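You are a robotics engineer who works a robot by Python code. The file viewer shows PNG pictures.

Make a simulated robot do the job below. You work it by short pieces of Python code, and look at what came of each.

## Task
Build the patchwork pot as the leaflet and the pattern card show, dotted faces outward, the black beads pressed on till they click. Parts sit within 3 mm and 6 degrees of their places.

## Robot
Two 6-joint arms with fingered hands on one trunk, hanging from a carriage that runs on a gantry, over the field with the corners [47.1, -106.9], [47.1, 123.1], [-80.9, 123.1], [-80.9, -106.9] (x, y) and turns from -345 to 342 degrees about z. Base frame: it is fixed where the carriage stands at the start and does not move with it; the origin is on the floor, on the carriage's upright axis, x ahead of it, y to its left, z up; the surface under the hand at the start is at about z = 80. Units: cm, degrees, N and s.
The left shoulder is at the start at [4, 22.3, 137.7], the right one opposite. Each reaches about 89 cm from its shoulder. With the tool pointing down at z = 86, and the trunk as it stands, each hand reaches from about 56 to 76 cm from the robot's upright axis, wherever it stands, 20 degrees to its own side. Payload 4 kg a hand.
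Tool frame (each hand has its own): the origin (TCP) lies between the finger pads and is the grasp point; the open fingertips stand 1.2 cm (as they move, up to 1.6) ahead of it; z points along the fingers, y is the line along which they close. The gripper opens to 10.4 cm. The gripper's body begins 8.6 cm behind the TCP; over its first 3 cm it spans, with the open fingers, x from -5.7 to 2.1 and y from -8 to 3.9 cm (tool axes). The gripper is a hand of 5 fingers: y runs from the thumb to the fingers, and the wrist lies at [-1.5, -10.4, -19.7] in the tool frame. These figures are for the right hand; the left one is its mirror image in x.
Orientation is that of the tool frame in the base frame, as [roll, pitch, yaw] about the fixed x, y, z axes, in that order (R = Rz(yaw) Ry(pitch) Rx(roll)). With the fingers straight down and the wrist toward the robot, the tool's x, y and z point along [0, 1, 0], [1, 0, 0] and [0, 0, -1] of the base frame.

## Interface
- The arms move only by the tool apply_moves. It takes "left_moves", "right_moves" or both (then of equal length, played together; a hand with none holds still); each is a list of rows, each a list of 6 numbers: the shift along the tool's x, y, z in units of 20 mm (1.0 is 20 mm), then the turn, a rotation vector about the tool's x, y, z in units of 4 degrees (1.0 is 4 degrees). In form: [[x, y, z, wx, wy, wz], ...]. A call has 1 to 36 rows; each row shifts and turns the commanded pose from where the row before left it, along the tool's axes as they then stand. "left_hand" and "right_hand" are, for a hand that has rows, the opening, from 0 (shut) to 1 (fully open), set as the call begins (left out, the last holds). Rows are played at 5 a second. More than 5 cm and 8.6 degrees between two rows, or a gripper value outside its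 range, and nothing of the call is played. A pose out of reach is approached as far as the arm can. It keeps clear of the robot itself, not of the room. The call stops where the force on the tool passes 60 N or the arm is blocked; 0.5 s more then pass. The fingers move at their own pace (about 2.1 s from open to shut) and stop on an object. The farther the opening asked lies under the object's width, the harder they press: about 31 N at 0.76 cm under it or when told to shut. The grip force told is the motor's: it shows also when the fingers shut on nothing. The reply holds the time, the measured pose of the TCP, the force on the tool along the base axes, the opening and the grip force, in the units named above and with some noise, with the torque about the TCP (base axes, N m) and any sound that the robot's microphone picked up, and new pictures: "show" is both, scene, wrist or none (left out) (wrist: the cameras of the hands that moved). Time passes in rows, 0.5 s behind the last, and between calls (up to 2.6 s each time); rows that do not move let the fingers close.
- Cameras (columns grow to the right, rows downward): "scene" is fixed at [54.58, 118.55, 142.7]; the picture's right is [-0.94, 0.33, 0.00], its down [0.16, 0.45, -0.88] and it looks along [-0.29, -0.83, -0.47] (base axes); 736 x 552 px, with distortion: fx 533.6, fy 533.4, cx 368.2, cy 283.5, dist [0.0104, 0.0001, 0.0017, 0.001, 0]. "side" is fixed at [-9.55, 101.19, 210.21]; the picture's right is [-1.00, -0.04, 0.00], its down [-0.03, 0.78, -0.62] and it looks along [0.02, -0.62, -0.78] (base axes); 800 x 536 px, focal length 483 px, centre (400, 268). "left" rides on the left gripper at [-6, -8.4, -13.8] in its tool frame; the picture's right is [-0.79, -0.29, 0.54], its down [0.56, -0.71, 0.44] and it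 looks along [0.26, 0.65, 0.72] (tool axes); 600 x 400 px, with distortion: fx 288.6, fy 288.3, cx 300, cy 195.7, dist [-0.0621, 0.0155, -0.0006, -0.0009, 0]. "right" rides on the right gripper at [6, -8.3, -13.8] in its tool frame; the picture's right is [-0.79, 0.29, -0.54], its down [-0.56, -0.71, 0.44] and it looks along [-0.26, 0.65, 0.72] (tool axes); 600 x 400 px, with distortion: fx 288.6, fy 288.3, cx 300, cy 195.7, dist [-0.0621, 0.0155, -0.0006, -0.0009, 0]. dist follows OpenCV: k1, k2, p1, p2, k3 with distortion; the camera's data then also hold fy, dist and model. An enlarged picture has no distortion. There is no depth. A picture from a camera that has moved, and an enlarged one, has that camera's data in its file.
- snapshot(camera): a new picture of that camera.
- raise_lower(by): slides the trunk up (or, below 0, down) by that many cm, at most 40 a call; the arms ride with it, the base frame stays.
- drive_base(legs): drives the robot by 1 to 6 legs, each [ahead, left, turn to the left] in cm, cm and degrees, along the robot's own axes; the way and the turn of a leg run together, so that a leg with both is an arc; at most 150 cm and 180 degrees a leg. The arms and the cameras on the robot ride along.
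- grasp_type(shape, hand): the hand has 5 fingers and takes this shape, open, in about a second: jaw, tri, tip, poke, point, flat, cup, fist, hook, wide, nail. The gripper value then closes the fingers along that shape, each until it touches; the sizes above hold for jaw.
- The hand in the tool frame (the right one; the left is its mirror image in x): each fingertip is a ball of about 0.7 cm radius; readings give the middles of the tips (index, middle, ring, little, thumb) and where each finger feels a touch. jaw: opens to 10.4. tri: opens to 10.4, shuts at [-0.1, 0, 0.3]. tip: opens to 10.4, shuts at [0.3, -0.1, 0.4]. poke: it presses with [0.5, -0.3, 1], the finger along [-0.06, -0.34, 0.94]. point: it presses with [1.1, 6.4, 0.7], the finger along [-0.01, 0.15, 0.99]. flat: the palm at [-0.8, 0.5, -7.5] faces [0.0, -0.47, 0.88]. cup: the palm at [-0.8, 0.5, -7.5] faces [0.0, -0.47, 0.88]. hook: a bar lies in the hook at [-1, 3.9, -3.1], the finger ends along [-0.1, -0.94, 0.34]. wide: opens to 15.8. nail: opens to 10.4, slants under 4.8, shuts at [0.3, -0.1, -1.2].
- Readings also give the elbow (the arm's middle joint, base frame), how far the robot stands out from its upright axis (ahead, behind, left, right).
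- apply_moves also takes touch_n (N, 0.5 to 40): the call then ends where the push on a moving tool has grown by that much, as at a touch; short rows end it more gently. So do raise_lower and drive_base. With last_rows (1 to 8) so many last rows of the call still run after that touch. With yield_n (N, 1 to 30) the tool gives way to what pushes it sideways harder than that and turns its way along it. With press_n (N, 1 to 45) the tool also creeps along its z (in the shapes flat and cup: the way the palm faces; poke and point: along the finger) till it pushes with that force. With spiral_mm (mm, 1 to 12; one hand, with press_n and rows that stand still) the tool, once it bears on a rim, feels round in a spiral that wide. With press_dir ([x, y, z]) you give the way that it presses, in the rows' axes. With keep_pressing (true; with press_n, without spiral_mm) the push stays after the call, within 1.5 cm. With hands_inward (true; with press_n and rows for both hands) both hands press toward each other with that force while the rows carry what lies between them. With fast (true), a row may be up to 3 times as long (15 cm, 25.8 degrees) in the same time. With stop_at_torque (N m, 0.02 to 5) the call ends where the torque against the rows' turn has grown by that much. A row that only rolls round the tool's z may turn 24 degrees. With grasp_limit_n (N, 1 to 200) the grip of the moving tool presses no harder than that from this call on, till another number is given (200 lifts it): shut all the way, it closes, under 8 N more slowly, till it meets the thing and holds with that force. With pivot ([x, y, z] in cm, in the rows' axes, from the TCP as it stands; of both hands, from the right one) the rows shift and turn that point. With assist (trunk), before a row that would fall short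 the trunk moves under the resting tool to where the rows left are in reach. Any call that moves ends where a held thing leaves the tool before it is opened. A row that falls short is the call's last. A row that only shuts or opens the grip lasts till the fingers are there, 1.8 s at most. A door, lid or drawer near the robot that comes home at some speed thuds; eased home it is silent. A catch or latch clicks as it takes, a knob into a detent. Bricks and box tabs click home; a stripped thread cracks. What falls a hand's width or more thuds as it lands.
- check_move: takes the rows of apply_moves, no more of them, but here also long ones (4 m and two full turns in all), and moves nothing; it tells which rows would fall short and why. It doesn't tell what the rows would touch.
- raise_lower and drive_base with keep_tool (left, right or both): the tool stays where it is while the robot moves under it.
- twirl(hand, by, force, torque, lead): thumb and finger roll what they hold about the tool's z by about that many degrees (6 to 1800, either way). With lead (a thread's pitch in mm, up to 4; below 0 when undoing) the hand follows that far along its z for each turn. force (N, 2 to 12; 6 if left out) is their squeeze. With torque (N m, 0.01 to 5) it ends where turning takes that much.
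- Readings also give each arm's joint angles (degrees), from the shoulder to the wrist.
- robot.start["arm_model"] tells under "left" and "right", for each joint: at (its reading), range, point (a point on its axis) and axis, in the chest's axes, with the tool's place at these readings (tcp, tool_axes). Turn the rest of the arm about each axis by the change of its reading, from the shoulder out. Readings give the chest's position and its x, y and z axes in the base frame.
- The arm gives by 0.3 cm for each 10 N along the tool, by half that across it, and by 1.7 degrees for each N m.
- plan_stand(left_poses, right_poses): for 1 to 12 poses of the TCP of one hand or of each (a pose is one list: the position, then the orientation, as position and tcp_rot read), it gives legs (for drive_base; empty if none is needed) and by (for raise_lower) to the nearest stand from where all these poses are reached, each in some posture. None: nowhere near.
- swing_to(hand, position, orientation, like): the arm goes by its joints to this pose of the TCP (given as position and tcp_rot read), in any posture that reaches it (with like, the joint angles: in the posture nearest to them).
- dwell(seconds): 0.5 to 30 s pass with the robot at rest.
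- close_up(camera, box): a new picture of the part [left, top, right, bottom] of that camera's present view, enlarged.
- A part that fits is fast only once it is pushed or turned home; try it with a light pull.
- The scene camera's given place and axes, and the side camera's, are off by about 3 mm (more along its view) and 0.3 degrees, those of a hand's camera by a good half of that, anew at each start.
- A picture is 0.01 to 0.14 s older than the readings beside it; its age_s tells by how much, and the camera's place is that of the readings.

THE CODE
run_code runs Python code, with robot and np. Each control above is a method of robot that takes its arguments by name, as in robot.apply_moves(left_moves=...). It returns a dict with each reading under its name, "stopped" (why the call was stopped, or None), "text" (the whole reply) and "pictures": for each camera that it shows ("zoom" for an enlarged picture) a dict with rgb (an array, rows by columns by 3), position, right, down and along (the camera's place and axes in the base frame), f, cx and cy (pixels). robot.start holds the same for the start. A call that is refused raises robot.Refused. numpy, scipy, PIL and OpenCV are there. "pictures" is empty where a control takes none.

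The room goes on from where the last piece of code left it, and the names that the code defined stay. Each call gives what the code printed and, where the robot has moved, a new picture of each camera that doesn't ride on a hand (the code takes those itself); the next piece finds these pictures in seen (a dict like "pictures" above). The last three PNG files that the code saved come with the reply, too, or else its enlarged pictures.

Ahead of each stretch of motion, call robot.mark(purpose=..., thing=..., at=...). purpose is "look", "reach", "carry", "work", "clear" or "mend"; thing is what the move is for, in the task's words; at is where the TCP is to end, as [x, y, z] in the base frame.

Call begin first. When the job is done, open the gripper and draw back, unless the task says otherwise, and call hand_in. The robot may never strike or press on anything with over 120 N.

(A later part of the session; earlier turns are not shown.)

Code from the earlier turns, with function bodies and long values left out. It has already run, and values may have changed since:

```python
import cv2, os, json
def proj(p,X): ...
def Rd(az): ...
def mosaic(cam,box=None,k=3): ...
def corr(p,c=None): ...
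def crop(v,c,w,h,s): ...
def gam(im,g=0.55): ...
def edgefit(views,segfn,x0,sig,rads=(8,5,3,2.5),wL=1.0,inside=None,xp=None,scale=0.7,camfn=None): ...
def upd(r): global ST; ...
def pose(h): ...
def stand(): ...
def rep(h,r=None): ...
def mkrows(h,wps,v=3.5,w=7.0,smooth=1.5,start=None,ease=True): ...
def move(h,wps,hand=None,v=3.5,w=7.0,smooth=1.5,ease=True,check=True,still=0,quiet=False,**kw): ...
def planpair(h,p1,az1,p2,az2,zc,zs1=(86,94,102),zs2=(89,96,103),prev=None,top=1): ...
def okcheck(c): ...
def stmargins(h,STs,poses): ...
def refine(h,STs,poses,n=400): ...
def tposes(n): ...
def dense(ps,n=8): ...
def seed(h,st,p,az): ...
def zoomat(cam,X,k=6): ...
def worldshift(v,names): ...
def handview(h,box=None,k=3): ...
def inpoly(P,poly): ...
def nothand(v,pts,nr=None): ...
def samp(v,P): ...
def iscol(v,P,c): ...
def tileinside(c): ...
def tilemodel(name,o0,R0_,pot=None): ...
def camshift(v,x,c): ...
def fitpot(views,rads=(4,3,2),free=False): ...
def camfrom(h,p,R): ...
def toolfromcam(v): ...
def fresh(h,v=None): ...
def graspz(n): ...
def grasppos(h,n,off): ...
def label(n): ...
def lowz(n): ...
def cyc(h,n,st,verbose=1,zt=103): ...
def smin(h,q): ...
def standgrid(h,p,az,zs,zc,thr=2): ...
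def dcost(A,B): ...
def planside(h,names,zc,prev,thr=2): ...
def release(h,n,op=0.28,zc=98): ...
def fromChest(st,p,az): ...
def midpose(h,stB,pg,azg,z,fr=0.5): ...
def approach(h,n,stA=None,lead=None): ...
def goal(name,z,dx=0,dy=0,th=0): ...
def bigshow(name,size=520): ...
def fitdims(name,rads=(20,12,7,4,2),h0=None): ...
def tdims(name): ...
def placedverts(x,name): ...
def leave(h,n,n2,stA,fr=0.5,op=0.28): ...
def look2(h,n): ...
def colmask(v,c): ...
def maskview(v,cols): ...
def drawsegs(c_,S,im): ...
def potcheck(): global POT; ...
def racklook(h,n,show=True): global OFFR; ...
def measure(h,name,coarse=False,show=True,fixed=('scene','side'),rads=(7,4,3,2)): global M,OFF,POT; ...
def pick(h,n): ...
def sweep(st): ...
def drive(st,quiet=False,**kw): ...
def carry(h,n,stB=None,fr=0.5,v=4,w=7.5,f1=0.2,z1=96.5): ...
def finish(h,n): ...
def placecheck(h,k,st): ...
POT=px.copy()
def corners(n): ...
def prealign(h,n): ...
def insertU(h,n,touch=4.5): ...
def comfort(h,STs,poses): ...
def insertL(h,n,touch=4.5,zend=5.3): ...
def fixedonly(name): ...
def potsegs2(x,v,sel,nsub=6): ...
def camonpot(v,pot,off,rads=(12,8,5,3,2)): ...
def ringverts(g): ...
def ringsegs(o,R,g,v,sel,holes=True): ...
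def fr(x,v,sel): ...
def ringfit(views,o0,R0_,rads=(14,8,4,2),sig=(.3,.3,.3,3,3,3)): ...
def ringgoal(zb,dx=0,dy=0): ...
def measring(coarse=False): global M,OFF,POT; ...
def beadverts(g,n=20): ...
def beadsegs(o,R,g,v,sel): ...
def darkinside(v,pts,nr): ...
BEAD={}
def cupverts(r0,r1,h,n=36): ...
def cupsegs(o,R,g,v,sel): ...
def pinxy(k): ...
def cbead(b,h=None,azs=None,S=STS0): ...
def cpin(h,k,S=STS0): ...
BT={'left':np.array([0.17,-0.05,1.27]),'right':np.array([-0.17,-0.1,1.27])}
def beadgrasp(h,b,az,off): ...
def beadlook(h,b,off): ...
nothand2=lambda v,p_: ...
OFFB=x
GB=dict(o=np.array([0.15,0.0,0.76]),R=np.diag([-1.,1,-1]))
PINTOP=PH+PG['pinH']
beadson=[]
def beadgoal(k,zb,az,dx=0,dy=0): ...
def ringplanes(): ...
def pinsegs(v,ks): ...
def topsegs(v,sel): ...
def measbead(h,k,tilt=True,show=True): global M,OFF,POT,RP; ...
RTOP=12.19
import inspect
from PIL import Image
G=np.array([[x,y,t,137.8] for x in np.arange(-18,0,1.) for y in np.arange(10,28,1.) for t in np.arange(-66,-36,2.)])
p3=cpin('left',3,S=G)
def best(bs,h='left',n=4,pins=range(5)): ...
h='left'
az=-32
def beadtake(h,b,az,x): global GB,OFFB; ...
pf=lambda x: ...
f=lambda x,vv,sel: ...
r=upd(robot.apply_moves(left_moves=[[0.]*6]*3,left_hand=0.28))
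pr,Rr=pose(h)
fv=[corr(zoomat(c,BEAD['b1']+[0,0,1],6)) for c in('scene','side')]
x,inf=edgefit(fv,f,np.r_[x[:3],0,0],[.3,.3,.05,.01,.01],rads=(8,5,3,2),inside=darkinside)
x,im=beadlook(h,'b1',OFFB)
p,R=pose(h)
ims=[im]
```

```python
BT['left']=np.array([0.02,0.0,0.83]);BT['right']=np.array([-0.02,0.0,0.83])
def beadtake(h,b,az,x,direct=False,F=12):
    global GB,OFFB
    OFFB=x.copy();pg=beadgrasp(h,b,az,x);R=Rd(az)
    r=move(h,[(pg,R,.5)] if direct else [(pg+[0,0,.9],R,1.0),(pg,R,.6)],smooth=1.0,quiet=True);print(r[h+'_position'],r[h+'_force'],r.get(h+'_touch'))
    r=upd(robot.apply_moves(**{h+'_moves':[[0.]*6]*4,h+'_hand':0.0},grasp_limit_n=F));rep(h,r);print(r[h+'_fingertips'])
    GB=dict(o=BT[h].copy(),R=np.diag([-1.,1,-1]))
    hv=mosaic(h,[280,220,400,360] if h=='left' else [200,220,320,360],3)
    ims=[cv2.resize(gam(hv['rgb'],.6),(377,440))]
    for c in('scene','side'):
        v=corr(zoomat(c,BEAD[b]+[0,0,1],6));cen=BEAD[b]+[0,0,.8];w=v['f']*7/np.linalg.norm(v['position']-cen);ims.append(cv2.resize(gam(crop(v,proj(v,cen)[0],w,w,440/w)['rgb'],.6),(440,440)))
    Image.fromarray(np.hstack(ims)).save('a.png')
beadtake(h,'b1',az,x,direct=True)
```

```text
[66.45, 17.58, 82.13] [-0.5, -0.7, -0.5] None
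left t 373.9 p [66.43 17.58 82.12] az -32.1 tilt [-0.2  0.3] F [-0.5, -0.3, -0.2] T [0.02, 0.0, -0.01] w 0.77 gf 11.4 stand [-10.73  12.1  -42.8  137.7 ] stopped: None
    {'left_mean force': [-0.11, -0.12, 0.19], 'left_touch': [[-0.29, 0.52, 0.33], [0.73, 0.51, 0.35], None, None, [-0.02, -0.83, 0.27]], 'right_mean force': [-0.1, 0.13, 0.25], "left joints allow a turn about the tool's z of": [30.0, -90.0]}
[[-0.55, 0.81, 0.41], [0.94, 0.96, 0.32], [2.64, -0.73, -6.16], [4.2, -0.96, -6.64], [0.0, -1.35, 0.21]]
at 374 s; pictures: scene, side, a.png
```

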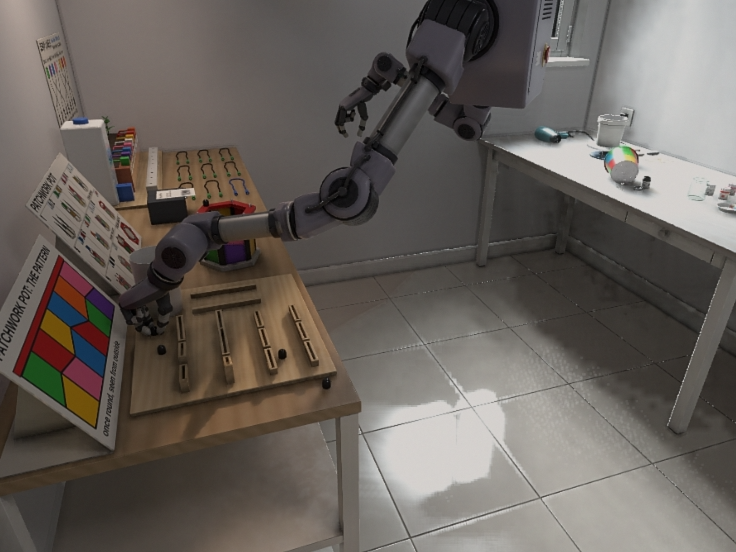

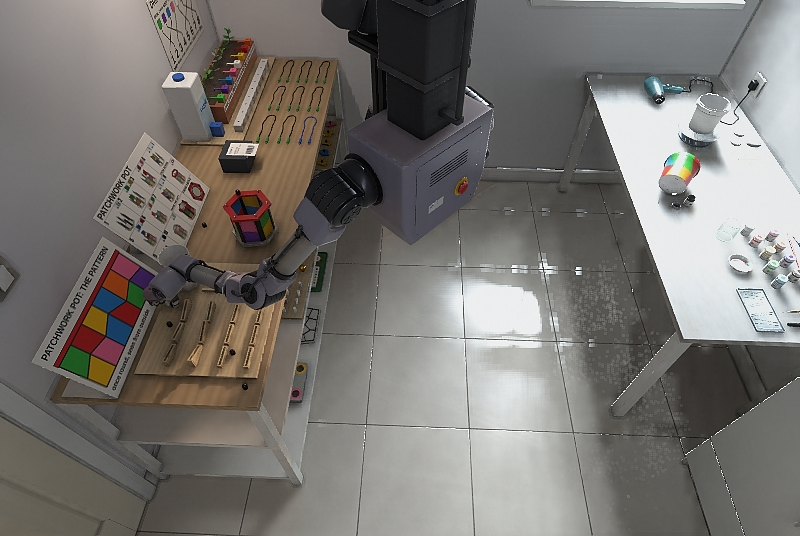

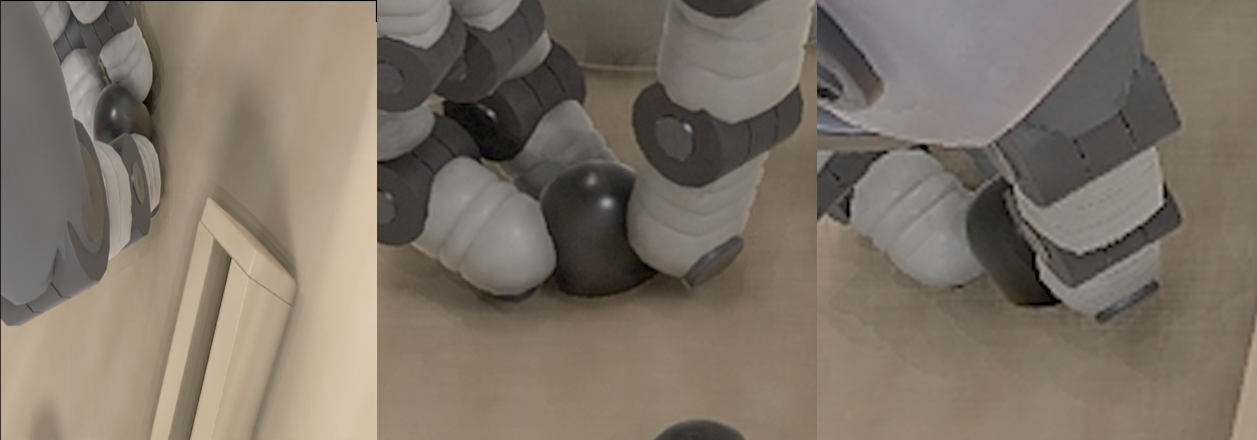

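```python
def beadcarry(h,k,azp,via=(),ztop=99.3,rotlate=True):
    p,R=pose(h);pg,Rg=beadgoal(k,PINTOP+0.7,azp)
    robot.mark(purpose='carry',thing='black bead',at=[float(a) for a in beadgoal(k,RTOP,azp)[0]])
    wps=[(p+[0,0,2],R,1.5)]+list(via)+[(np.r_[pg[:2],ztop-.5],Rg),(pg+[0,0,1.2],Rg,1.5),(pg,Rg,.8)]
    r=move(h,wps);measbead(h,k);return r
GB['o']=np.array([0.13,-0.1,0.8]);OFF=np.array([0.15,0.0,-0.25])
p,R=pose(h)
r=beadcarry(h,4,-100,via=[(np.r_[p[:2]+R[:2,0]*.5,96.5],R),(np.r_[p[:2]+[-2.5,-2],100],Rd(-38))])
```

```text
left t 379.2 p [ 44.65 -22.11  96.34] az -100.2 tilt [-0.3 -0. ] F [1.0, 0.3, 0.5] T [0.0, -0.03, 0.0] w 0.76 gf 11.7 stand [-10.73  12.1  -42.8  137.7 ] stopped: None
    {'left_touch': [[-0.26, 0.43, 0.29], [0.78, 0.61, 0.24], None, None, [0.01, -0.78, 0.23]], "left joints allow a turn about the tool's z of": [30.0, -40.0]}
pot moved [ 0.03 -0.04  0.    0.04] [213, 147] ring [ 0.01 -0.09 12.2   0.07] [239, 258]
camshift [-0.36  0.3   0.37  0.5   0.46 -0.22] [340] [368] [0.   0.01 0.02]
bead rel pin [ 0.02  0.14 13.85] axis [ 0.38 -2.07] [40, 6, 18] [42, 9, 18] [0.01 0.03 0.04 2.08 1.11]
in hand [ 0.28 -0.1   0.84] [0.52 2.14]
at 379 s; pictures: scene, side, a.png
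```

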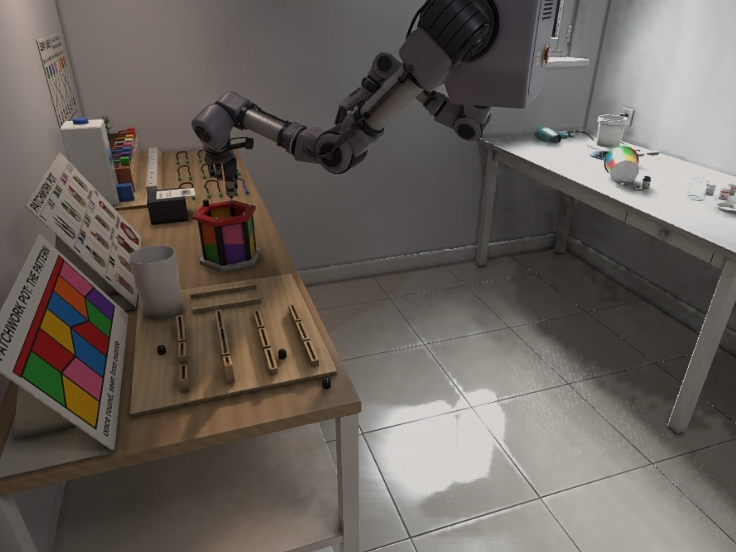

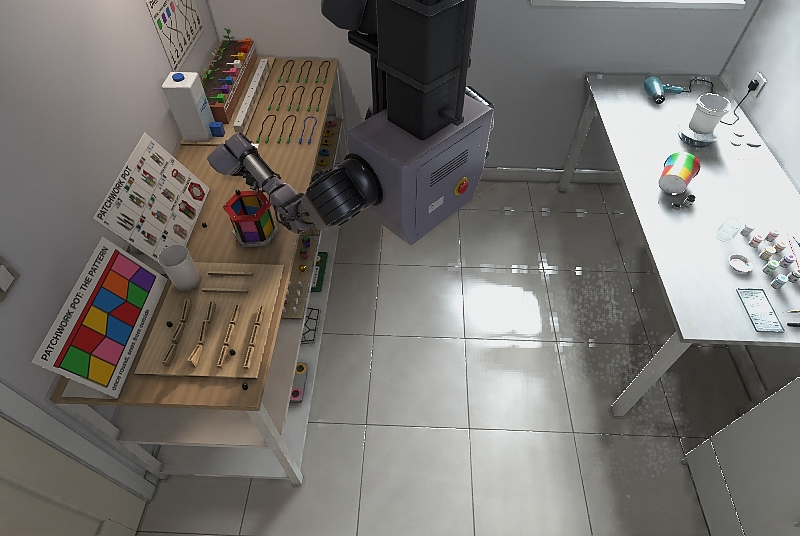

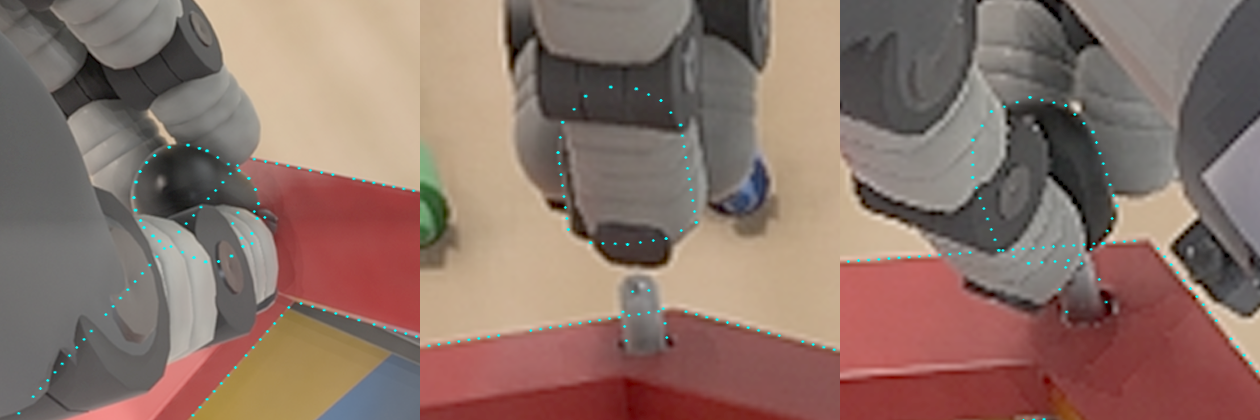

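```python
def beadpress(h,k,azp,tn=4):
    robot.mark(purpose='work',thing='black bead',at=[float(a) for a in beadgoal(k,RTOP,azp)[0]])
    r=move(h,[(*beadgoal(k,13.4,azp),0.25),(*beadgoal(k,13.0,azp),0.2),(*beadgoal(k,RTOP+0.02,azp),0.15)],w=1.5,smooth=0.7,touch_n=tn)
    print('HEARD',r.get('heard'),r[h+'_fingertips']);measbead(h,k);return r
r=beadpress(h,4,-100)
```

```text
left t 382.0 p [ 44.75 -22.26  94.84] az -100.1 tilt [-2.1  0.4] F [-1.6, 0.4, 0.3] T [-0.01, 0.0, -0.05] w 0.73 gf 12.1 stand [-10.74  12.1  -42.8  137.7 ] stopped: stopped in row 11 (left hand): the force on the tool changed by as much as was asked; the commanded pose now lies on the row's line, as far along as the tool got
    {'left_touch': [[-0.34, 0.34, 0.25], [0.72, 0.61, 0.4], None, None, [0.13, -0.8, 0.21]], "left joints allow a turn about the tool's z of": [30.0, -40.0], 'stopped in row 11 (left hand)': "the force on the tool changed by as much as was asked; the commanded pose now lies on the row's line, as far along as the tool got"}
HEARD None [[-0.55, 0.81, 0.41], [0.96, 0.83, 0.4], [2.72, -0.52, -6.62], [4.34, -0.72, -7.02], [0.0, -1.35, 0.21]]
pot moved [ 0.03 -0.04  0.    0.04] [215, 146] ring [ 0.01 -0.09 12.2   0.06] [233, 234]
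camshift [-0.4   0.12  0.4  -0.22 -0.01 -0.03] [270] [277] [0.   0.01 0.02]
bead rel pin [ 0.1   0.02 12.35] axis [-1.52 -2.18] [35, 4, 14] [38, 4, 16] [0.02 0.05 0.06 2.6  1.99]
in hand [ 0.31 -0.17  0.75] [-0.7   4.44]
at 382 s; pictures: scene, side, a.png
```

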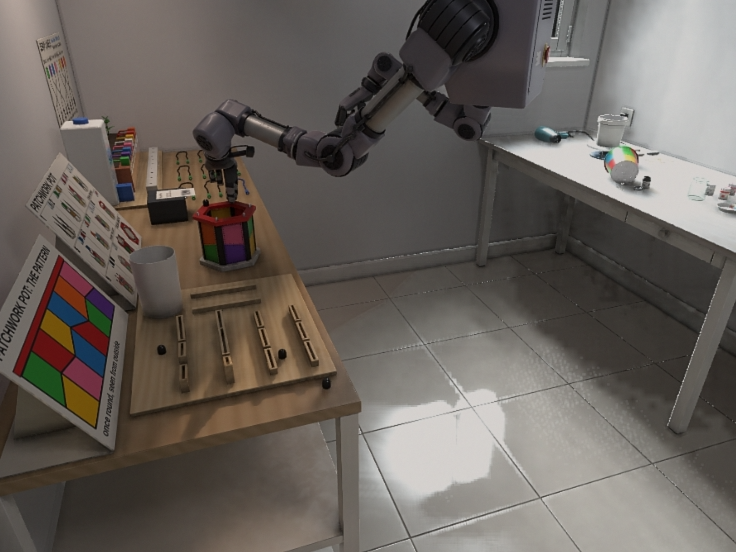

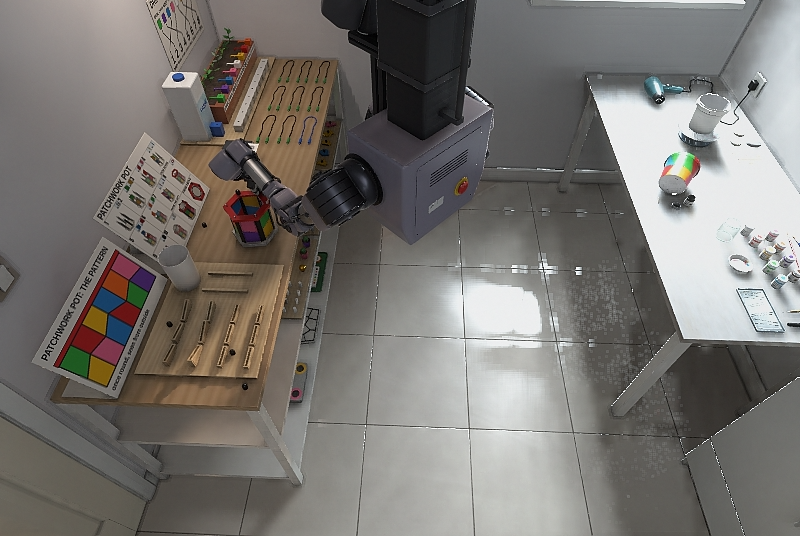

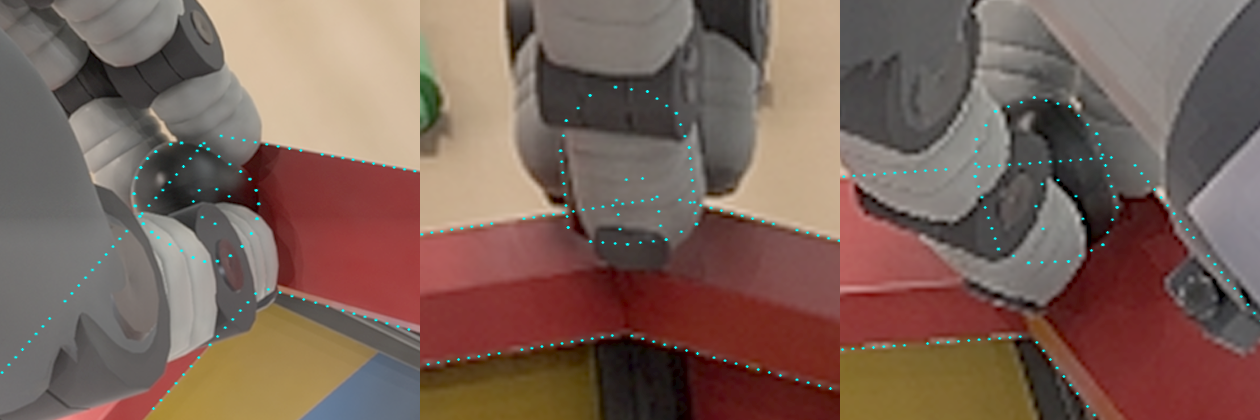

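```python
p,R=pose(h)
r=move(h,[(p+[-0.04,0,-0.5],R,0.1)],smooth=0.5,touch_n=10)
print('HEARD',r.get('heard'),r[h+'_fingertips']);measbead(h,4)
```

```text
left t 384.0 p [ 44.76 -22.31  94.79] az -100.2 tilt [-2.   0.4] F [0.0, 0.3, 0.9] T [0.06, 0.0, 0.03] w 0.69 gf 12.2 stand [-10.73  12.11 -42.8  137.69] stopped: stopped in row 6 (left hand): the force on the tool changed by as much as was asked; the commanded pose now lies on the row's line, as far along as the tool got
    {'left_touch': [[-0.34, 0.5, 0.32], [0.75, 0.52, 0.5], None, None, [-0.13, -0.99, 0.44]], "left joints allow a turn about the tool's z of": [30.0, -40.0], 'heard': 'snap', 'stopped in row 6 (left hand)': "the force on the tool changed by as much as was asked; the commanded pose now lies on the row's line, as far along as the tool got"}
HEARD snap [[-0.55, 0.81, 0.41], [1.08, 0.87, 0.38], [2.72, -0.52, -6.62], [4.34, -0.72, -7.02], [-0.09, -1.23, 0.24]]
pot moved [ 0.03 -0.05  0.    0.11] [215, 149] ring [ 0.02 -0.1  12.2   0.14] [229, 240]
camshift [-0.44  0.05  0.44  0.55  0.52 -0.4 ] [284] [334] [0.   0.01 0.02]
bead rel pin [ 0.04  0.06 12.29] axis [-0.02 -4.32] [37, 4, 11] [41, 5, 14] [0.02 0.04 0.05 2.66 1.87]
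in hand [ 0.2  -0.22  0.86] [1.07 6.05]
at 384 s; pictures: scene, side, a.png
```

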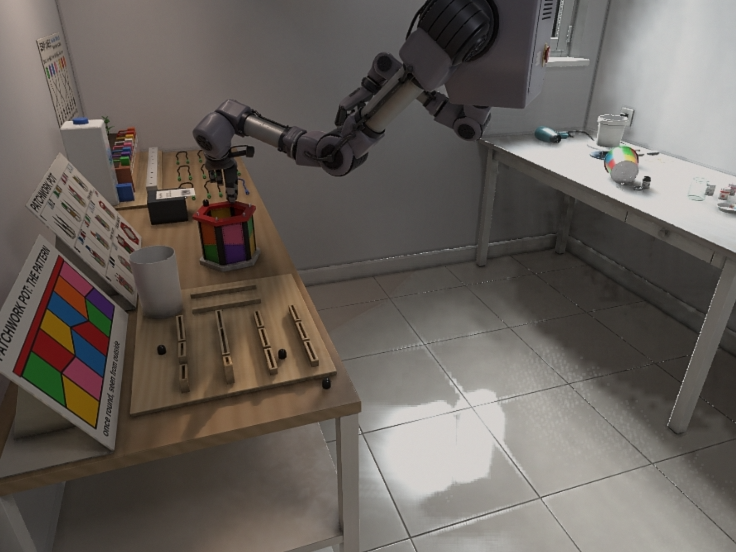

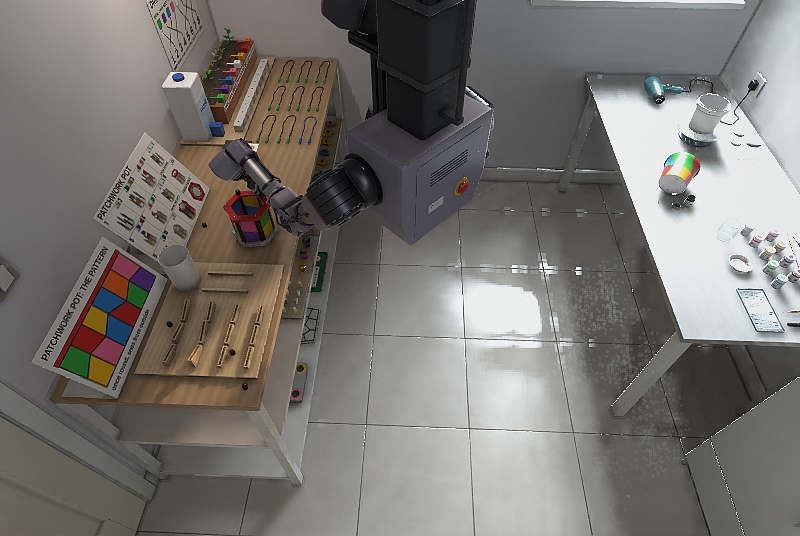

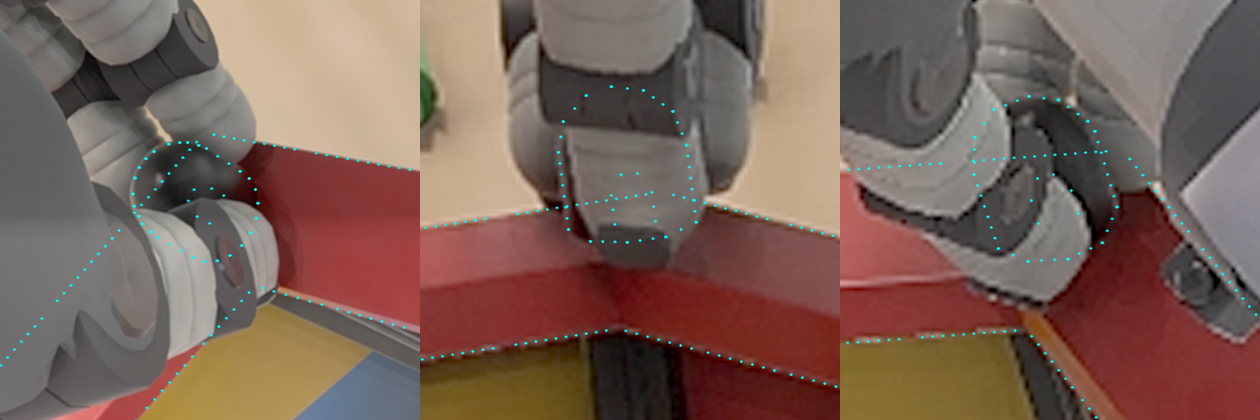

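```python
def beadpull(h,k,d=0.09):
    p,R=pose(h);robot.mark(purpose='work',thing='black bead',at=[float(a) for a in p+[0,0,d]])
    r=upd(robot.apply_moves(**{h+'_moves':[[0,0,-d/2,0,0,0],[0.]*6,[0.]*6,[0.]*6]}));print('pull',r[h+'_mean force'],r[h+'_force'],r[h+'_position'],r.get('heard'));return r
r=beadpull(h,4)
s=stand();azs=np.arange(-70,-20,5)
print(dict(zip(azs.tolist(),np.round([comfort('left',s[None],[((*BEAD['b2'][:2],z),a) for z in(82.3,90,99)])[0] for a in azs],1).tolist())))
```

```text
pull [0.38, -0.65, -1.69] [0.4, -0.1, -2.7] [44.75, -22.29, 94.8] None
{-70: -5.9, -65: -3.9, -60: -1.2, -55: 1.3, -50: 0.9, -45: 0.7, -40: 0.9, -35: 1.4, -30: 2.1, -25: 2.9}
at 385 s; pictures: scene, side
```

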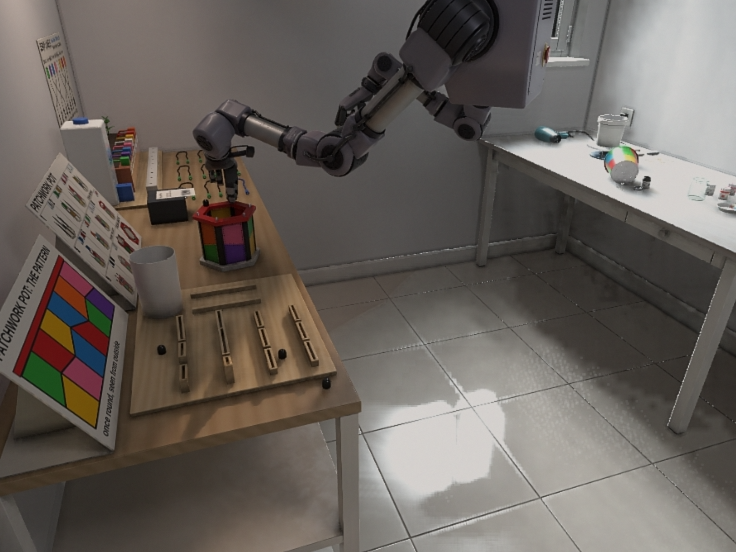

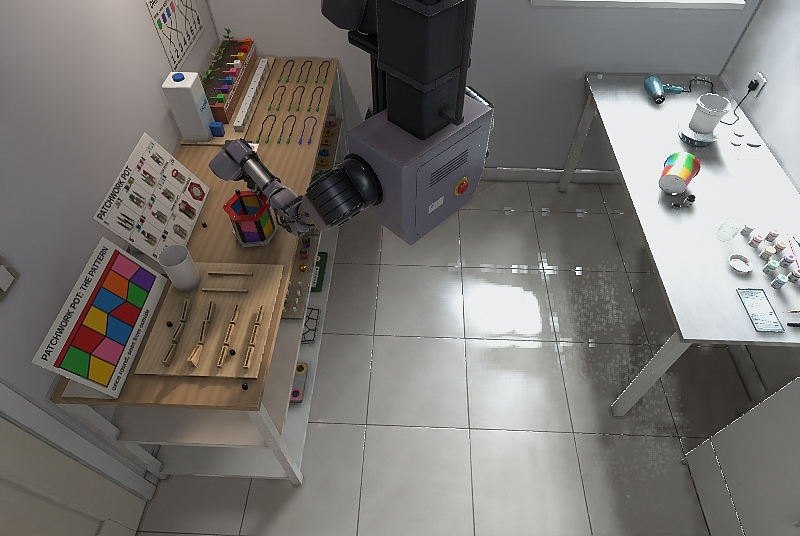

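```python
beadson.append(4)
print([[round(comfort('left',s[None],[((*BEAD['b2'][:2],z),a)])[0],1) for z in(82.3,90,99)] for a in(-55,-42)])
c2=np.max([comfort('left',G,[((*BEAD['b2'][:2],z),a) for z in(82.3,90,99)]) for a in(-42,-50)],0)
m=np.minimum(c2,p3);cost=np.hypot(G[:,0]-s[0],G[:,1]-s[1])+.7*abs(G[:,2]-s[2])
for th in(5,6,7,8):
    ok=np.where(m>th)[0];i=ok[np.argmin(cost[ok])];print(th,G[i],c2[i],p3[i],cost[i])
```

```text
[[np.float64(2.1), np.float64(9.5), np.float64(1.3)], [np.float64(6.7), np.float64(11.0), np.float64(0.8)]]
5 [-12.   13.  -42.  137.8] 5.112657082009752 5.622732115545822 2.1026276284314354
6 [-12.   16.  -44.  137.8] 7.115501588150132 6.193849900663643 4.928972976188522
7 [-12.   19.  -46.  137.8] 7.988134496318426 7.211239998587291 9.244262987638317
8 [-12.   22.  -48.  137.8] 8.686360796689039 8.028634461423753 13.609939819276747
at 385 s; pictures: none, as the robot has not moved
```

```python
az=-42;pg=beadgrasp(h,'b2',az,OFFB);Rg=Rd(az)
for q,a in[((60,8,100),-55),((62.5,16,99),-45),((64,22,95),-42),((64.7,24.9,90),-42)]:print(q,comfort('left',s[None],[(q,a)]))
p,R=pose(h)
def beadrelease(h,dz=4):
    p,R=pose(h);robot.mark(purpose='clear',thing='black bead',at=[float(a) for a in p+[0,0,dz]])
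    r=upd(robot.apply_moves(**{h+'_moves':[[0.]*6]*2,h+'_hand':0.28}));print(r[h+'_grip_width'],r.get(h+'_touch'))
wps=[(p+[0,0,2.0],R,1.2),(p+[0.3,0.5,5.0],R,2.5),((60,8,100),Rd(-55)),((62.5,16,99),Rd(-45)),((64,22,95),Rg),(pg+[0,0,7],Rg,2.8),(pg+[0,0,4.5],Rg,2.2),(pg+[0,0,2.6],Rg,1.2)]
c=robot.check_move(left_moves=mkrows(h,wps)[0]);print(c['text'])
if okcheck(c):
    beadrelease(h)
    robot.mark(purpose='reach',thing='black bead',at=[float(a) for a in pg])
    move(h,wps)
    x,im=beadlook(h,'b2',OFFB)
    v=zoomat('scene',BEAD['b2']+[0,0,5],4);v2=zoomat('side',POT[:3]+[0,0,10],6)
    Image.fromarray(np.hstack([im,cv2.resize(gam(v['rgb'],.7),(586,440)),cv2.resize(gam(v2['rgb'],.7),(656,440))])).save('a.png')
```

```text
(60, 8, 100) [12.]
(62.5, 16, 99) [11.73]
(64, 22, 95) [9.9]
(64.7, 24.9, 90) [11.08]
every row is in reach
left fingertips at the last pose, as now bent (base frame): [[64.9, 24.3, 84.1], [65.9, 25.5, 84.1], [66.1, 27.6, 91.1], [67.0, 29.0, 91.5], [63.6, 26.0, 84.3]]
2.86 None
left t 392.0 p [64.76 25.29 84.56] az -41.9 tilt [-0.1 -0.2] F [0.1, 0.1, -0.3] T [-0.02, 0.01, 0.0] w 2.8 gf 0.0 stand [-10.74  12.11 -42.8  137.7 ] stopped: None
    {"left joints allow a turn about the tool's z of": [30.0, -120.0]}
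bead offset [ 0.26  0.07 -0.23] [65] [69] in tool [-0.01  0.21  3.32]
at 392 s; pictures: scene, side, a.png
```

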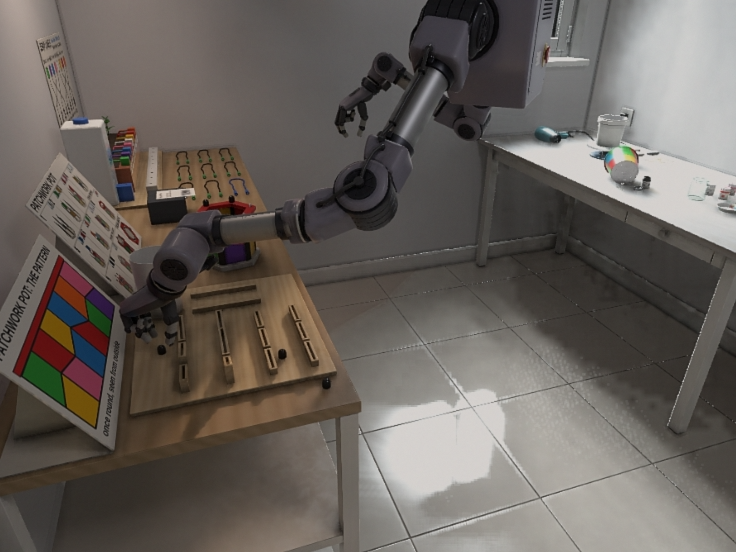

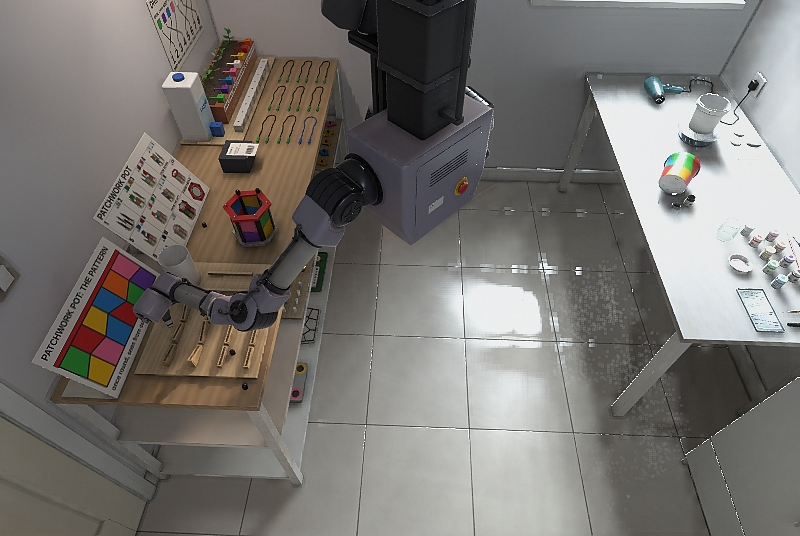

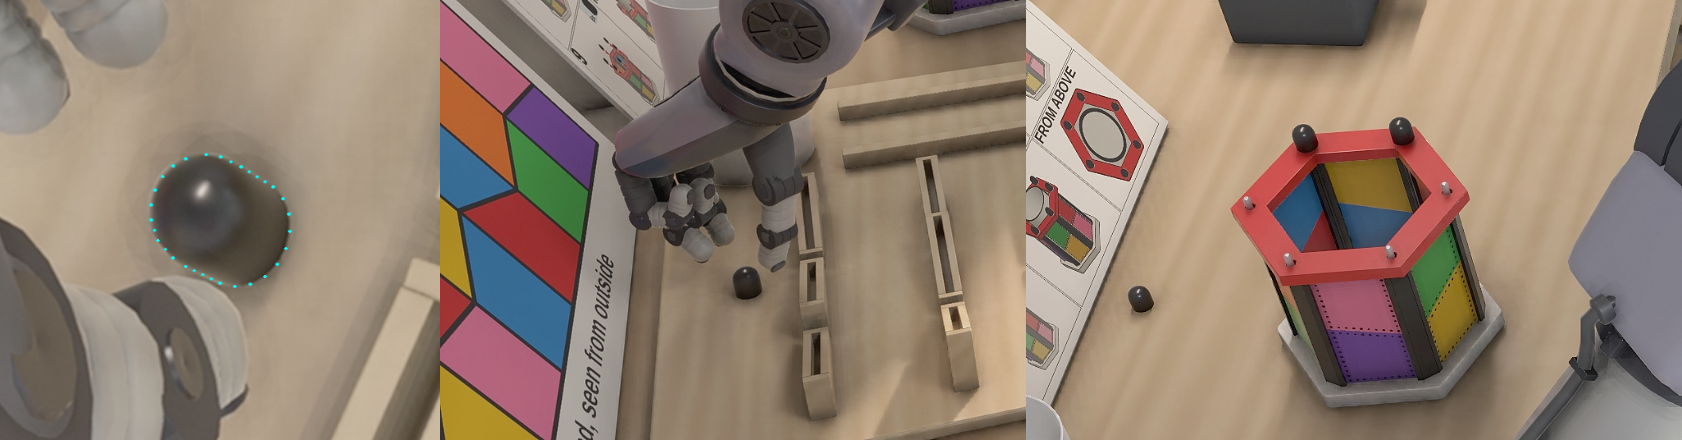

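```python
beadtake(h,'b2',az,x)
```

```text
[64.9, 25.03, 82.22] [-0.6, 0.3, 2.1] [None, None, None, None, [-0.41, -2.52, 1.23]]
left t 394.6 p [64.95 25.12 82.05] az -41.5 tilt [0.2 0.3] F [0.1, 0.2, 2.5] T [-0.01, 0.08, -0.01] w 0.55 gf 12.1 stand [-10.73  12.12 -42.8  137.7 ] stopped: None
    {'left_mean force': [-0.96, 0.53, 3.38], 'left_touch': [[-0.42, 0.63, 0.27], [0.57, 0.59, 0.3], None, None, [-0.03, -1.22, 0.55]], 'right_mean force': [-0.1, -0.14, 0.08], "left joints allow a turn about the tool's z of": [20.0, -120.0]}
[[-0.55, 0.98, 0.42], [0.96, 0.79, 0.41], [2.64, -0.69, -5.63], [4.22, -1.01, -6.2], [0.01, -1.32, 0.43]]
at 395 s; pictures: scene, side, a.png
```

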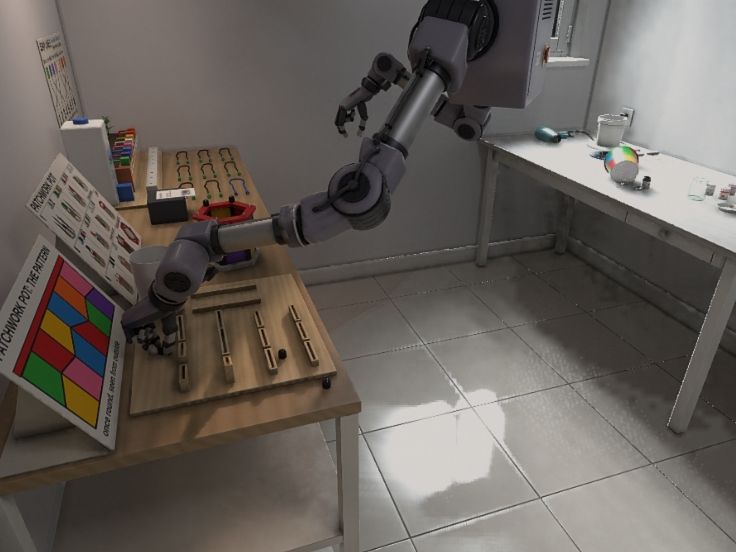

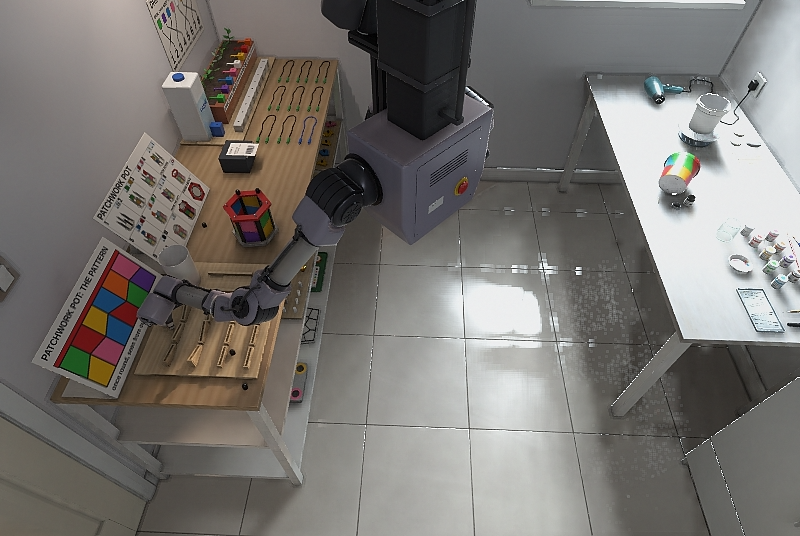

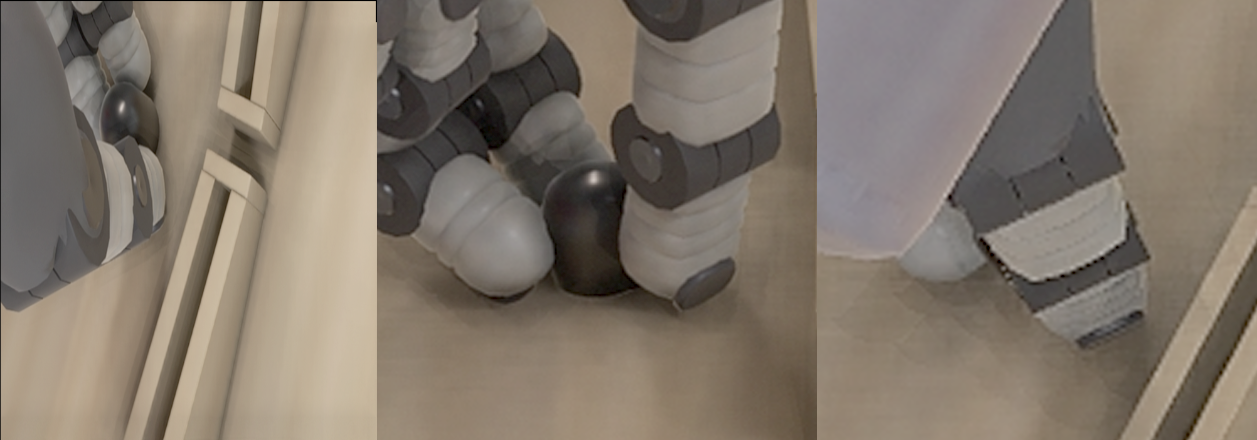

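```python
GB['o']=np.array([0.15,-0.15,0.8]);OFF=np.array([0.35,-0.15,-0.35])
p,R=pose(h)
r=beadcarry(h,3,-95,via=[(np.r_[p[:2],90],R),((63.5,22.5,96),Rd(-44)),((61,16,99.5),Rd(-48)),((50,-1,100),Rd(-72))])
```

```text
left t 399.7 p [ 40.78 -16.92  96.06] az -95.1 tilt [-0.5  0.3] F [0.3, -0.2, -0.9] T [0.0, 0.0, 0.0] w 0.45 gf 12.4 stand [-10.73  12.11 -42.8  137.7 ] stopped: None
    {'left_touch': [[-0.31, 0.57, 0.3], [0.65, 0.5, 0.35], None, None, [0.06, -0.78, 0.31]], "left joints allow a turn about the tool's z of": [80.0, -20.0]}
pot moved [ 0.03 -0.04  0.    0.11] [214, 149] ring [ 0.01 -0.1  12.2   0.13] [230, 238]
camshift [-0.27  0.03  0.39  0.21  0.05  0.11] [271] [281] [0.01 0.01 0.03]
bead rel pin [ 0.06 -0.09 13.61] axis [ 0.79 -0.89] [40, 3, 18] [45, 3, 19] [0.02 0.04 0.05 2.09 1.22]
in hand [ 0.09 -0.04  0.73] [1.08 1.17]
at 400 s; pictures: scene, side, a.png
```

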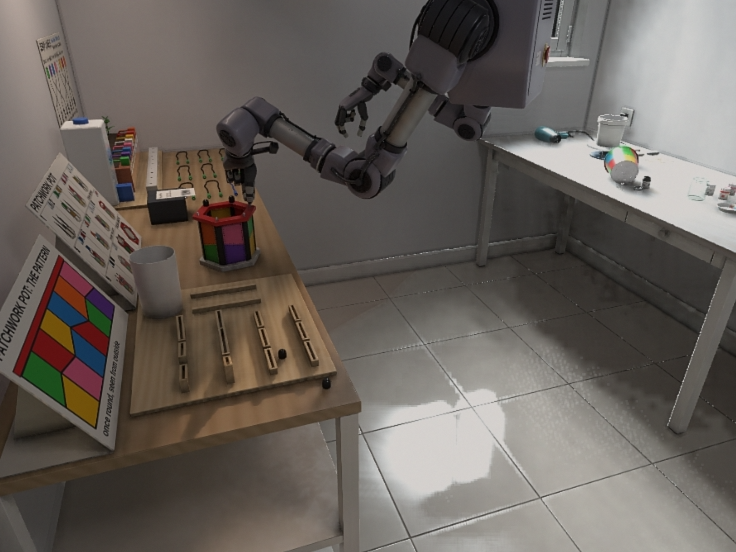

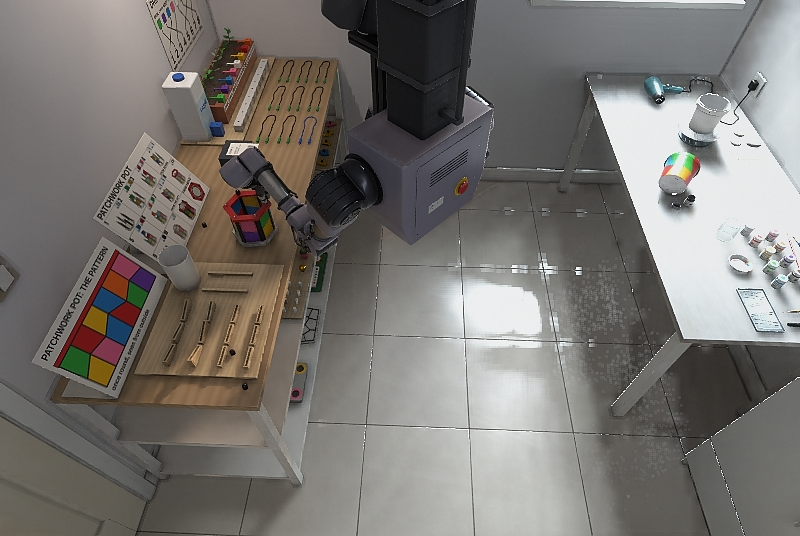

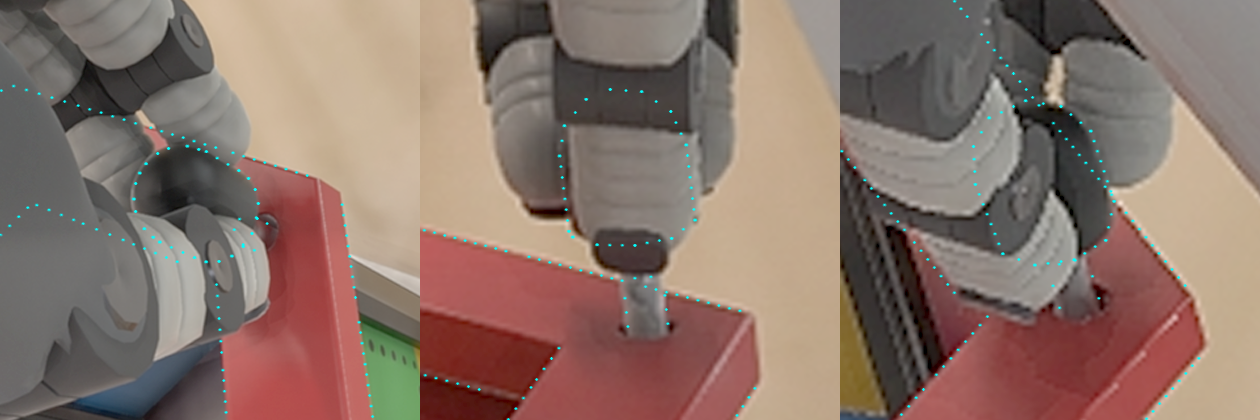

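```python
def beadpress(h,k,azp,tn=9):
    robot.mark(purpose='work',thing='black bead',at=[float(a) for a in beadgoal(k,RTOP,azp)[0]])
    r=move(h,[(*beadgoal(k,13.3,azp),0.25),(*beadgoal(k,12.95,azp),0.2),(*beadgoal(k,RTOP-0.35,azp),0.14)],w=1.5,smooth=0.7,touch_n=tn)
    print('HEARD',r.get('heard'),r[h+'_fingertips']);measbead(h,k);return r
r=beadpress(h,3,-95)
```

```text
left t 402.8 p [ 40.72 -16.94  94.84] az -95.2 tilt [-1.1  0.9] F [0.8, 0.0, 0.5] T [0.0, 0.0, -0.02] w 0.36 gf 12.1 stand [-10.72  12.09 -42.8  137.69] stopped: stopped in row 13 (left hand): the force on the tool changed by as much as was asked; the commanded pose now lies on the row's line, as far along as the tool got
    {'left_touch': [[-0.32, 0.57, 0.29], [0.69, 0.44, 0.37], None, None, [0.13, -0.82, 0.25]], "left joints allow a turn about the tool's z of": [90.0, -10.0], 'stopped in row 13 (left hand)': "the force on the tool changed by as much as was asked; the commanded pose now lies on the row's line, as far along as the tool got"}
HEARD None [[-0.6, 0.84, 0.35], [0.96, 0.79, 0.41], [2.69, -0.46, -6.6], [4.28, -0.68, -6.99], [-0.08, -1.24, 0.34]]
pot moved [ 0.01  0.   -0.    0.04] [236, 161] ring [ 0.01 -0.11 12.19  0.07] [219, 219]
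camshift [-0.12  0.11  0.33  0.21  0.09  0.08] [265] [276] [0.01 0.01 0.03]
bead rel pin [ 0.06 -0.08 12.32] axis [-1.35 -1.03] [32, 0, 14] [33, 1, 14] [0.04 0.07 0.09 3.24 2.17]
in hand [ 0.14 -0.03  0.74] [-0.33  2.12]
at 403 s; pictures: scene, side, a.png
```

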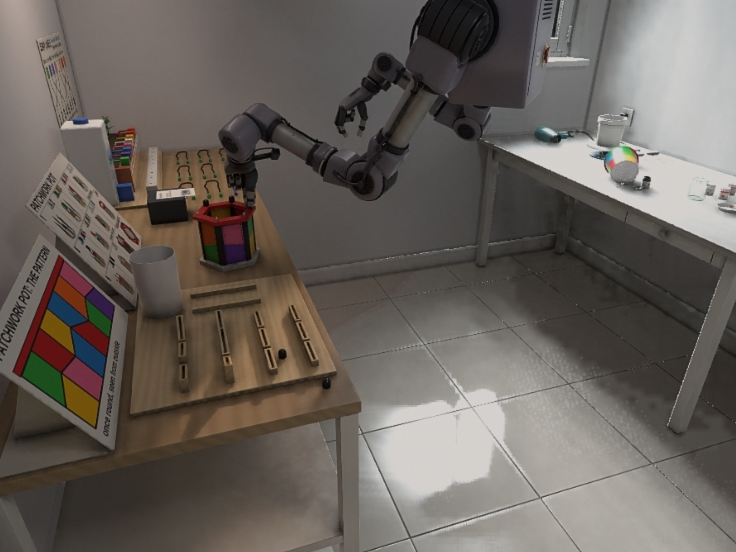

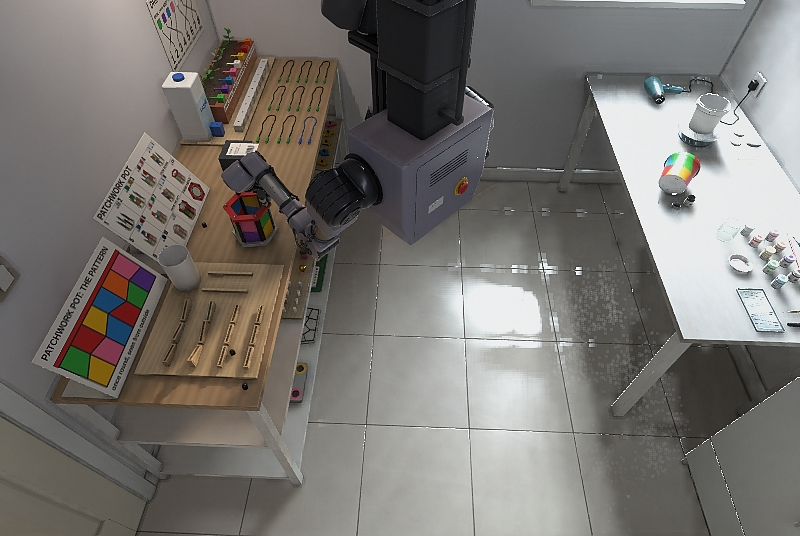

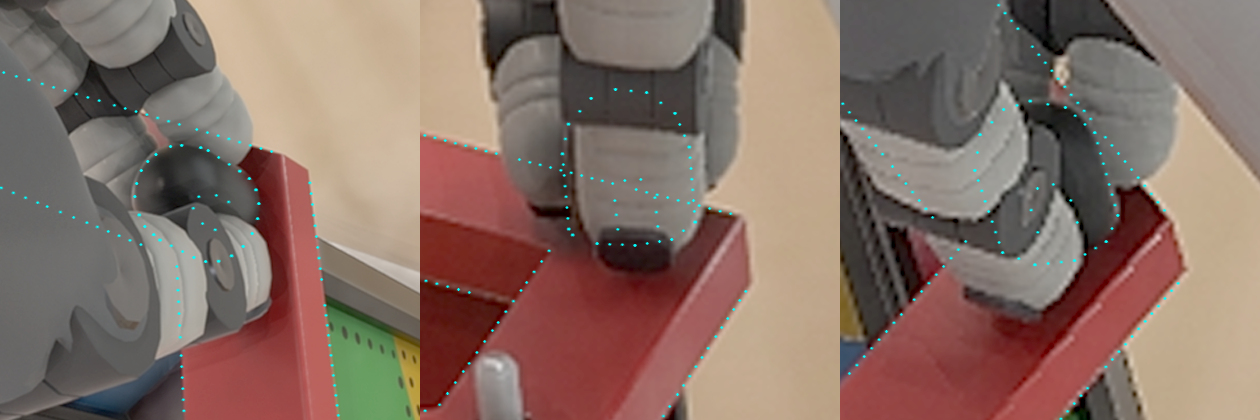

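```python
p,R=pose(h)
r=move(h,[(p+[0,0,-0.8],R,0.12)],smooth=0.5,touch_n=17)
print('HEARD',r.get('heard'),r[h+'_fingertips']);measbead(h,3)
```

```text
left t 405.2 p [ 40.73 -16.89  94.8 ] az -95.1 tilt [-1.   0.9] F [0.1, 1.7, 0.6] T [0.05, -0.01, -0.02] w 0.17 gf 11.7 stand [-10.73  12.12 -42.8  137.68] stopped: stopped in row 8 (left hand): the force on the tool changed by as much as was asked; the commanded pose now lies on the row's line, as far along as the tool got
    {'left_touch': [[-0.45, 0.62, 0.44], [0.69, 0.45, 0.67], None, None, [0.07, -0.66, 0.31]], "left joints allow a turn about the tool's z of": [80.0, -10.0], 'stopped in row 8 (left hand)': "the force on the tool changed by as much as was asked; the commanded pose now lies on the row's line, as far along as the tool got"}
HEARD None [[-0.62, 0.77, 0.45], [0.98, 0.61, 0.37], [2.69, -0.46, -6.6], [4.28, -0.68, -6.99], [-0.01, -0.95, 0.31]]
pot moved [ 0.02 -0.05  0.    0.1 ] [215, 149] ring [ 0.02 -0.11 12.2   0.12] [215, 220]
camshift [-0.11  0.12  0.33  0.26  0.11  0.1 ] [268] [278] [0.01 0.01 0.03]
bead rel pin [ 0.15 -0.1  12.09] axis [-4.02 -0.48] [9, 7, 5] [13, 10, 8] [0.03 0.05 0.06 3.16 2.44]
in hand [0.22 0.03 0.93] [-3.1   1.71]
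at 405 s; pictures: scene, side, a.png
```

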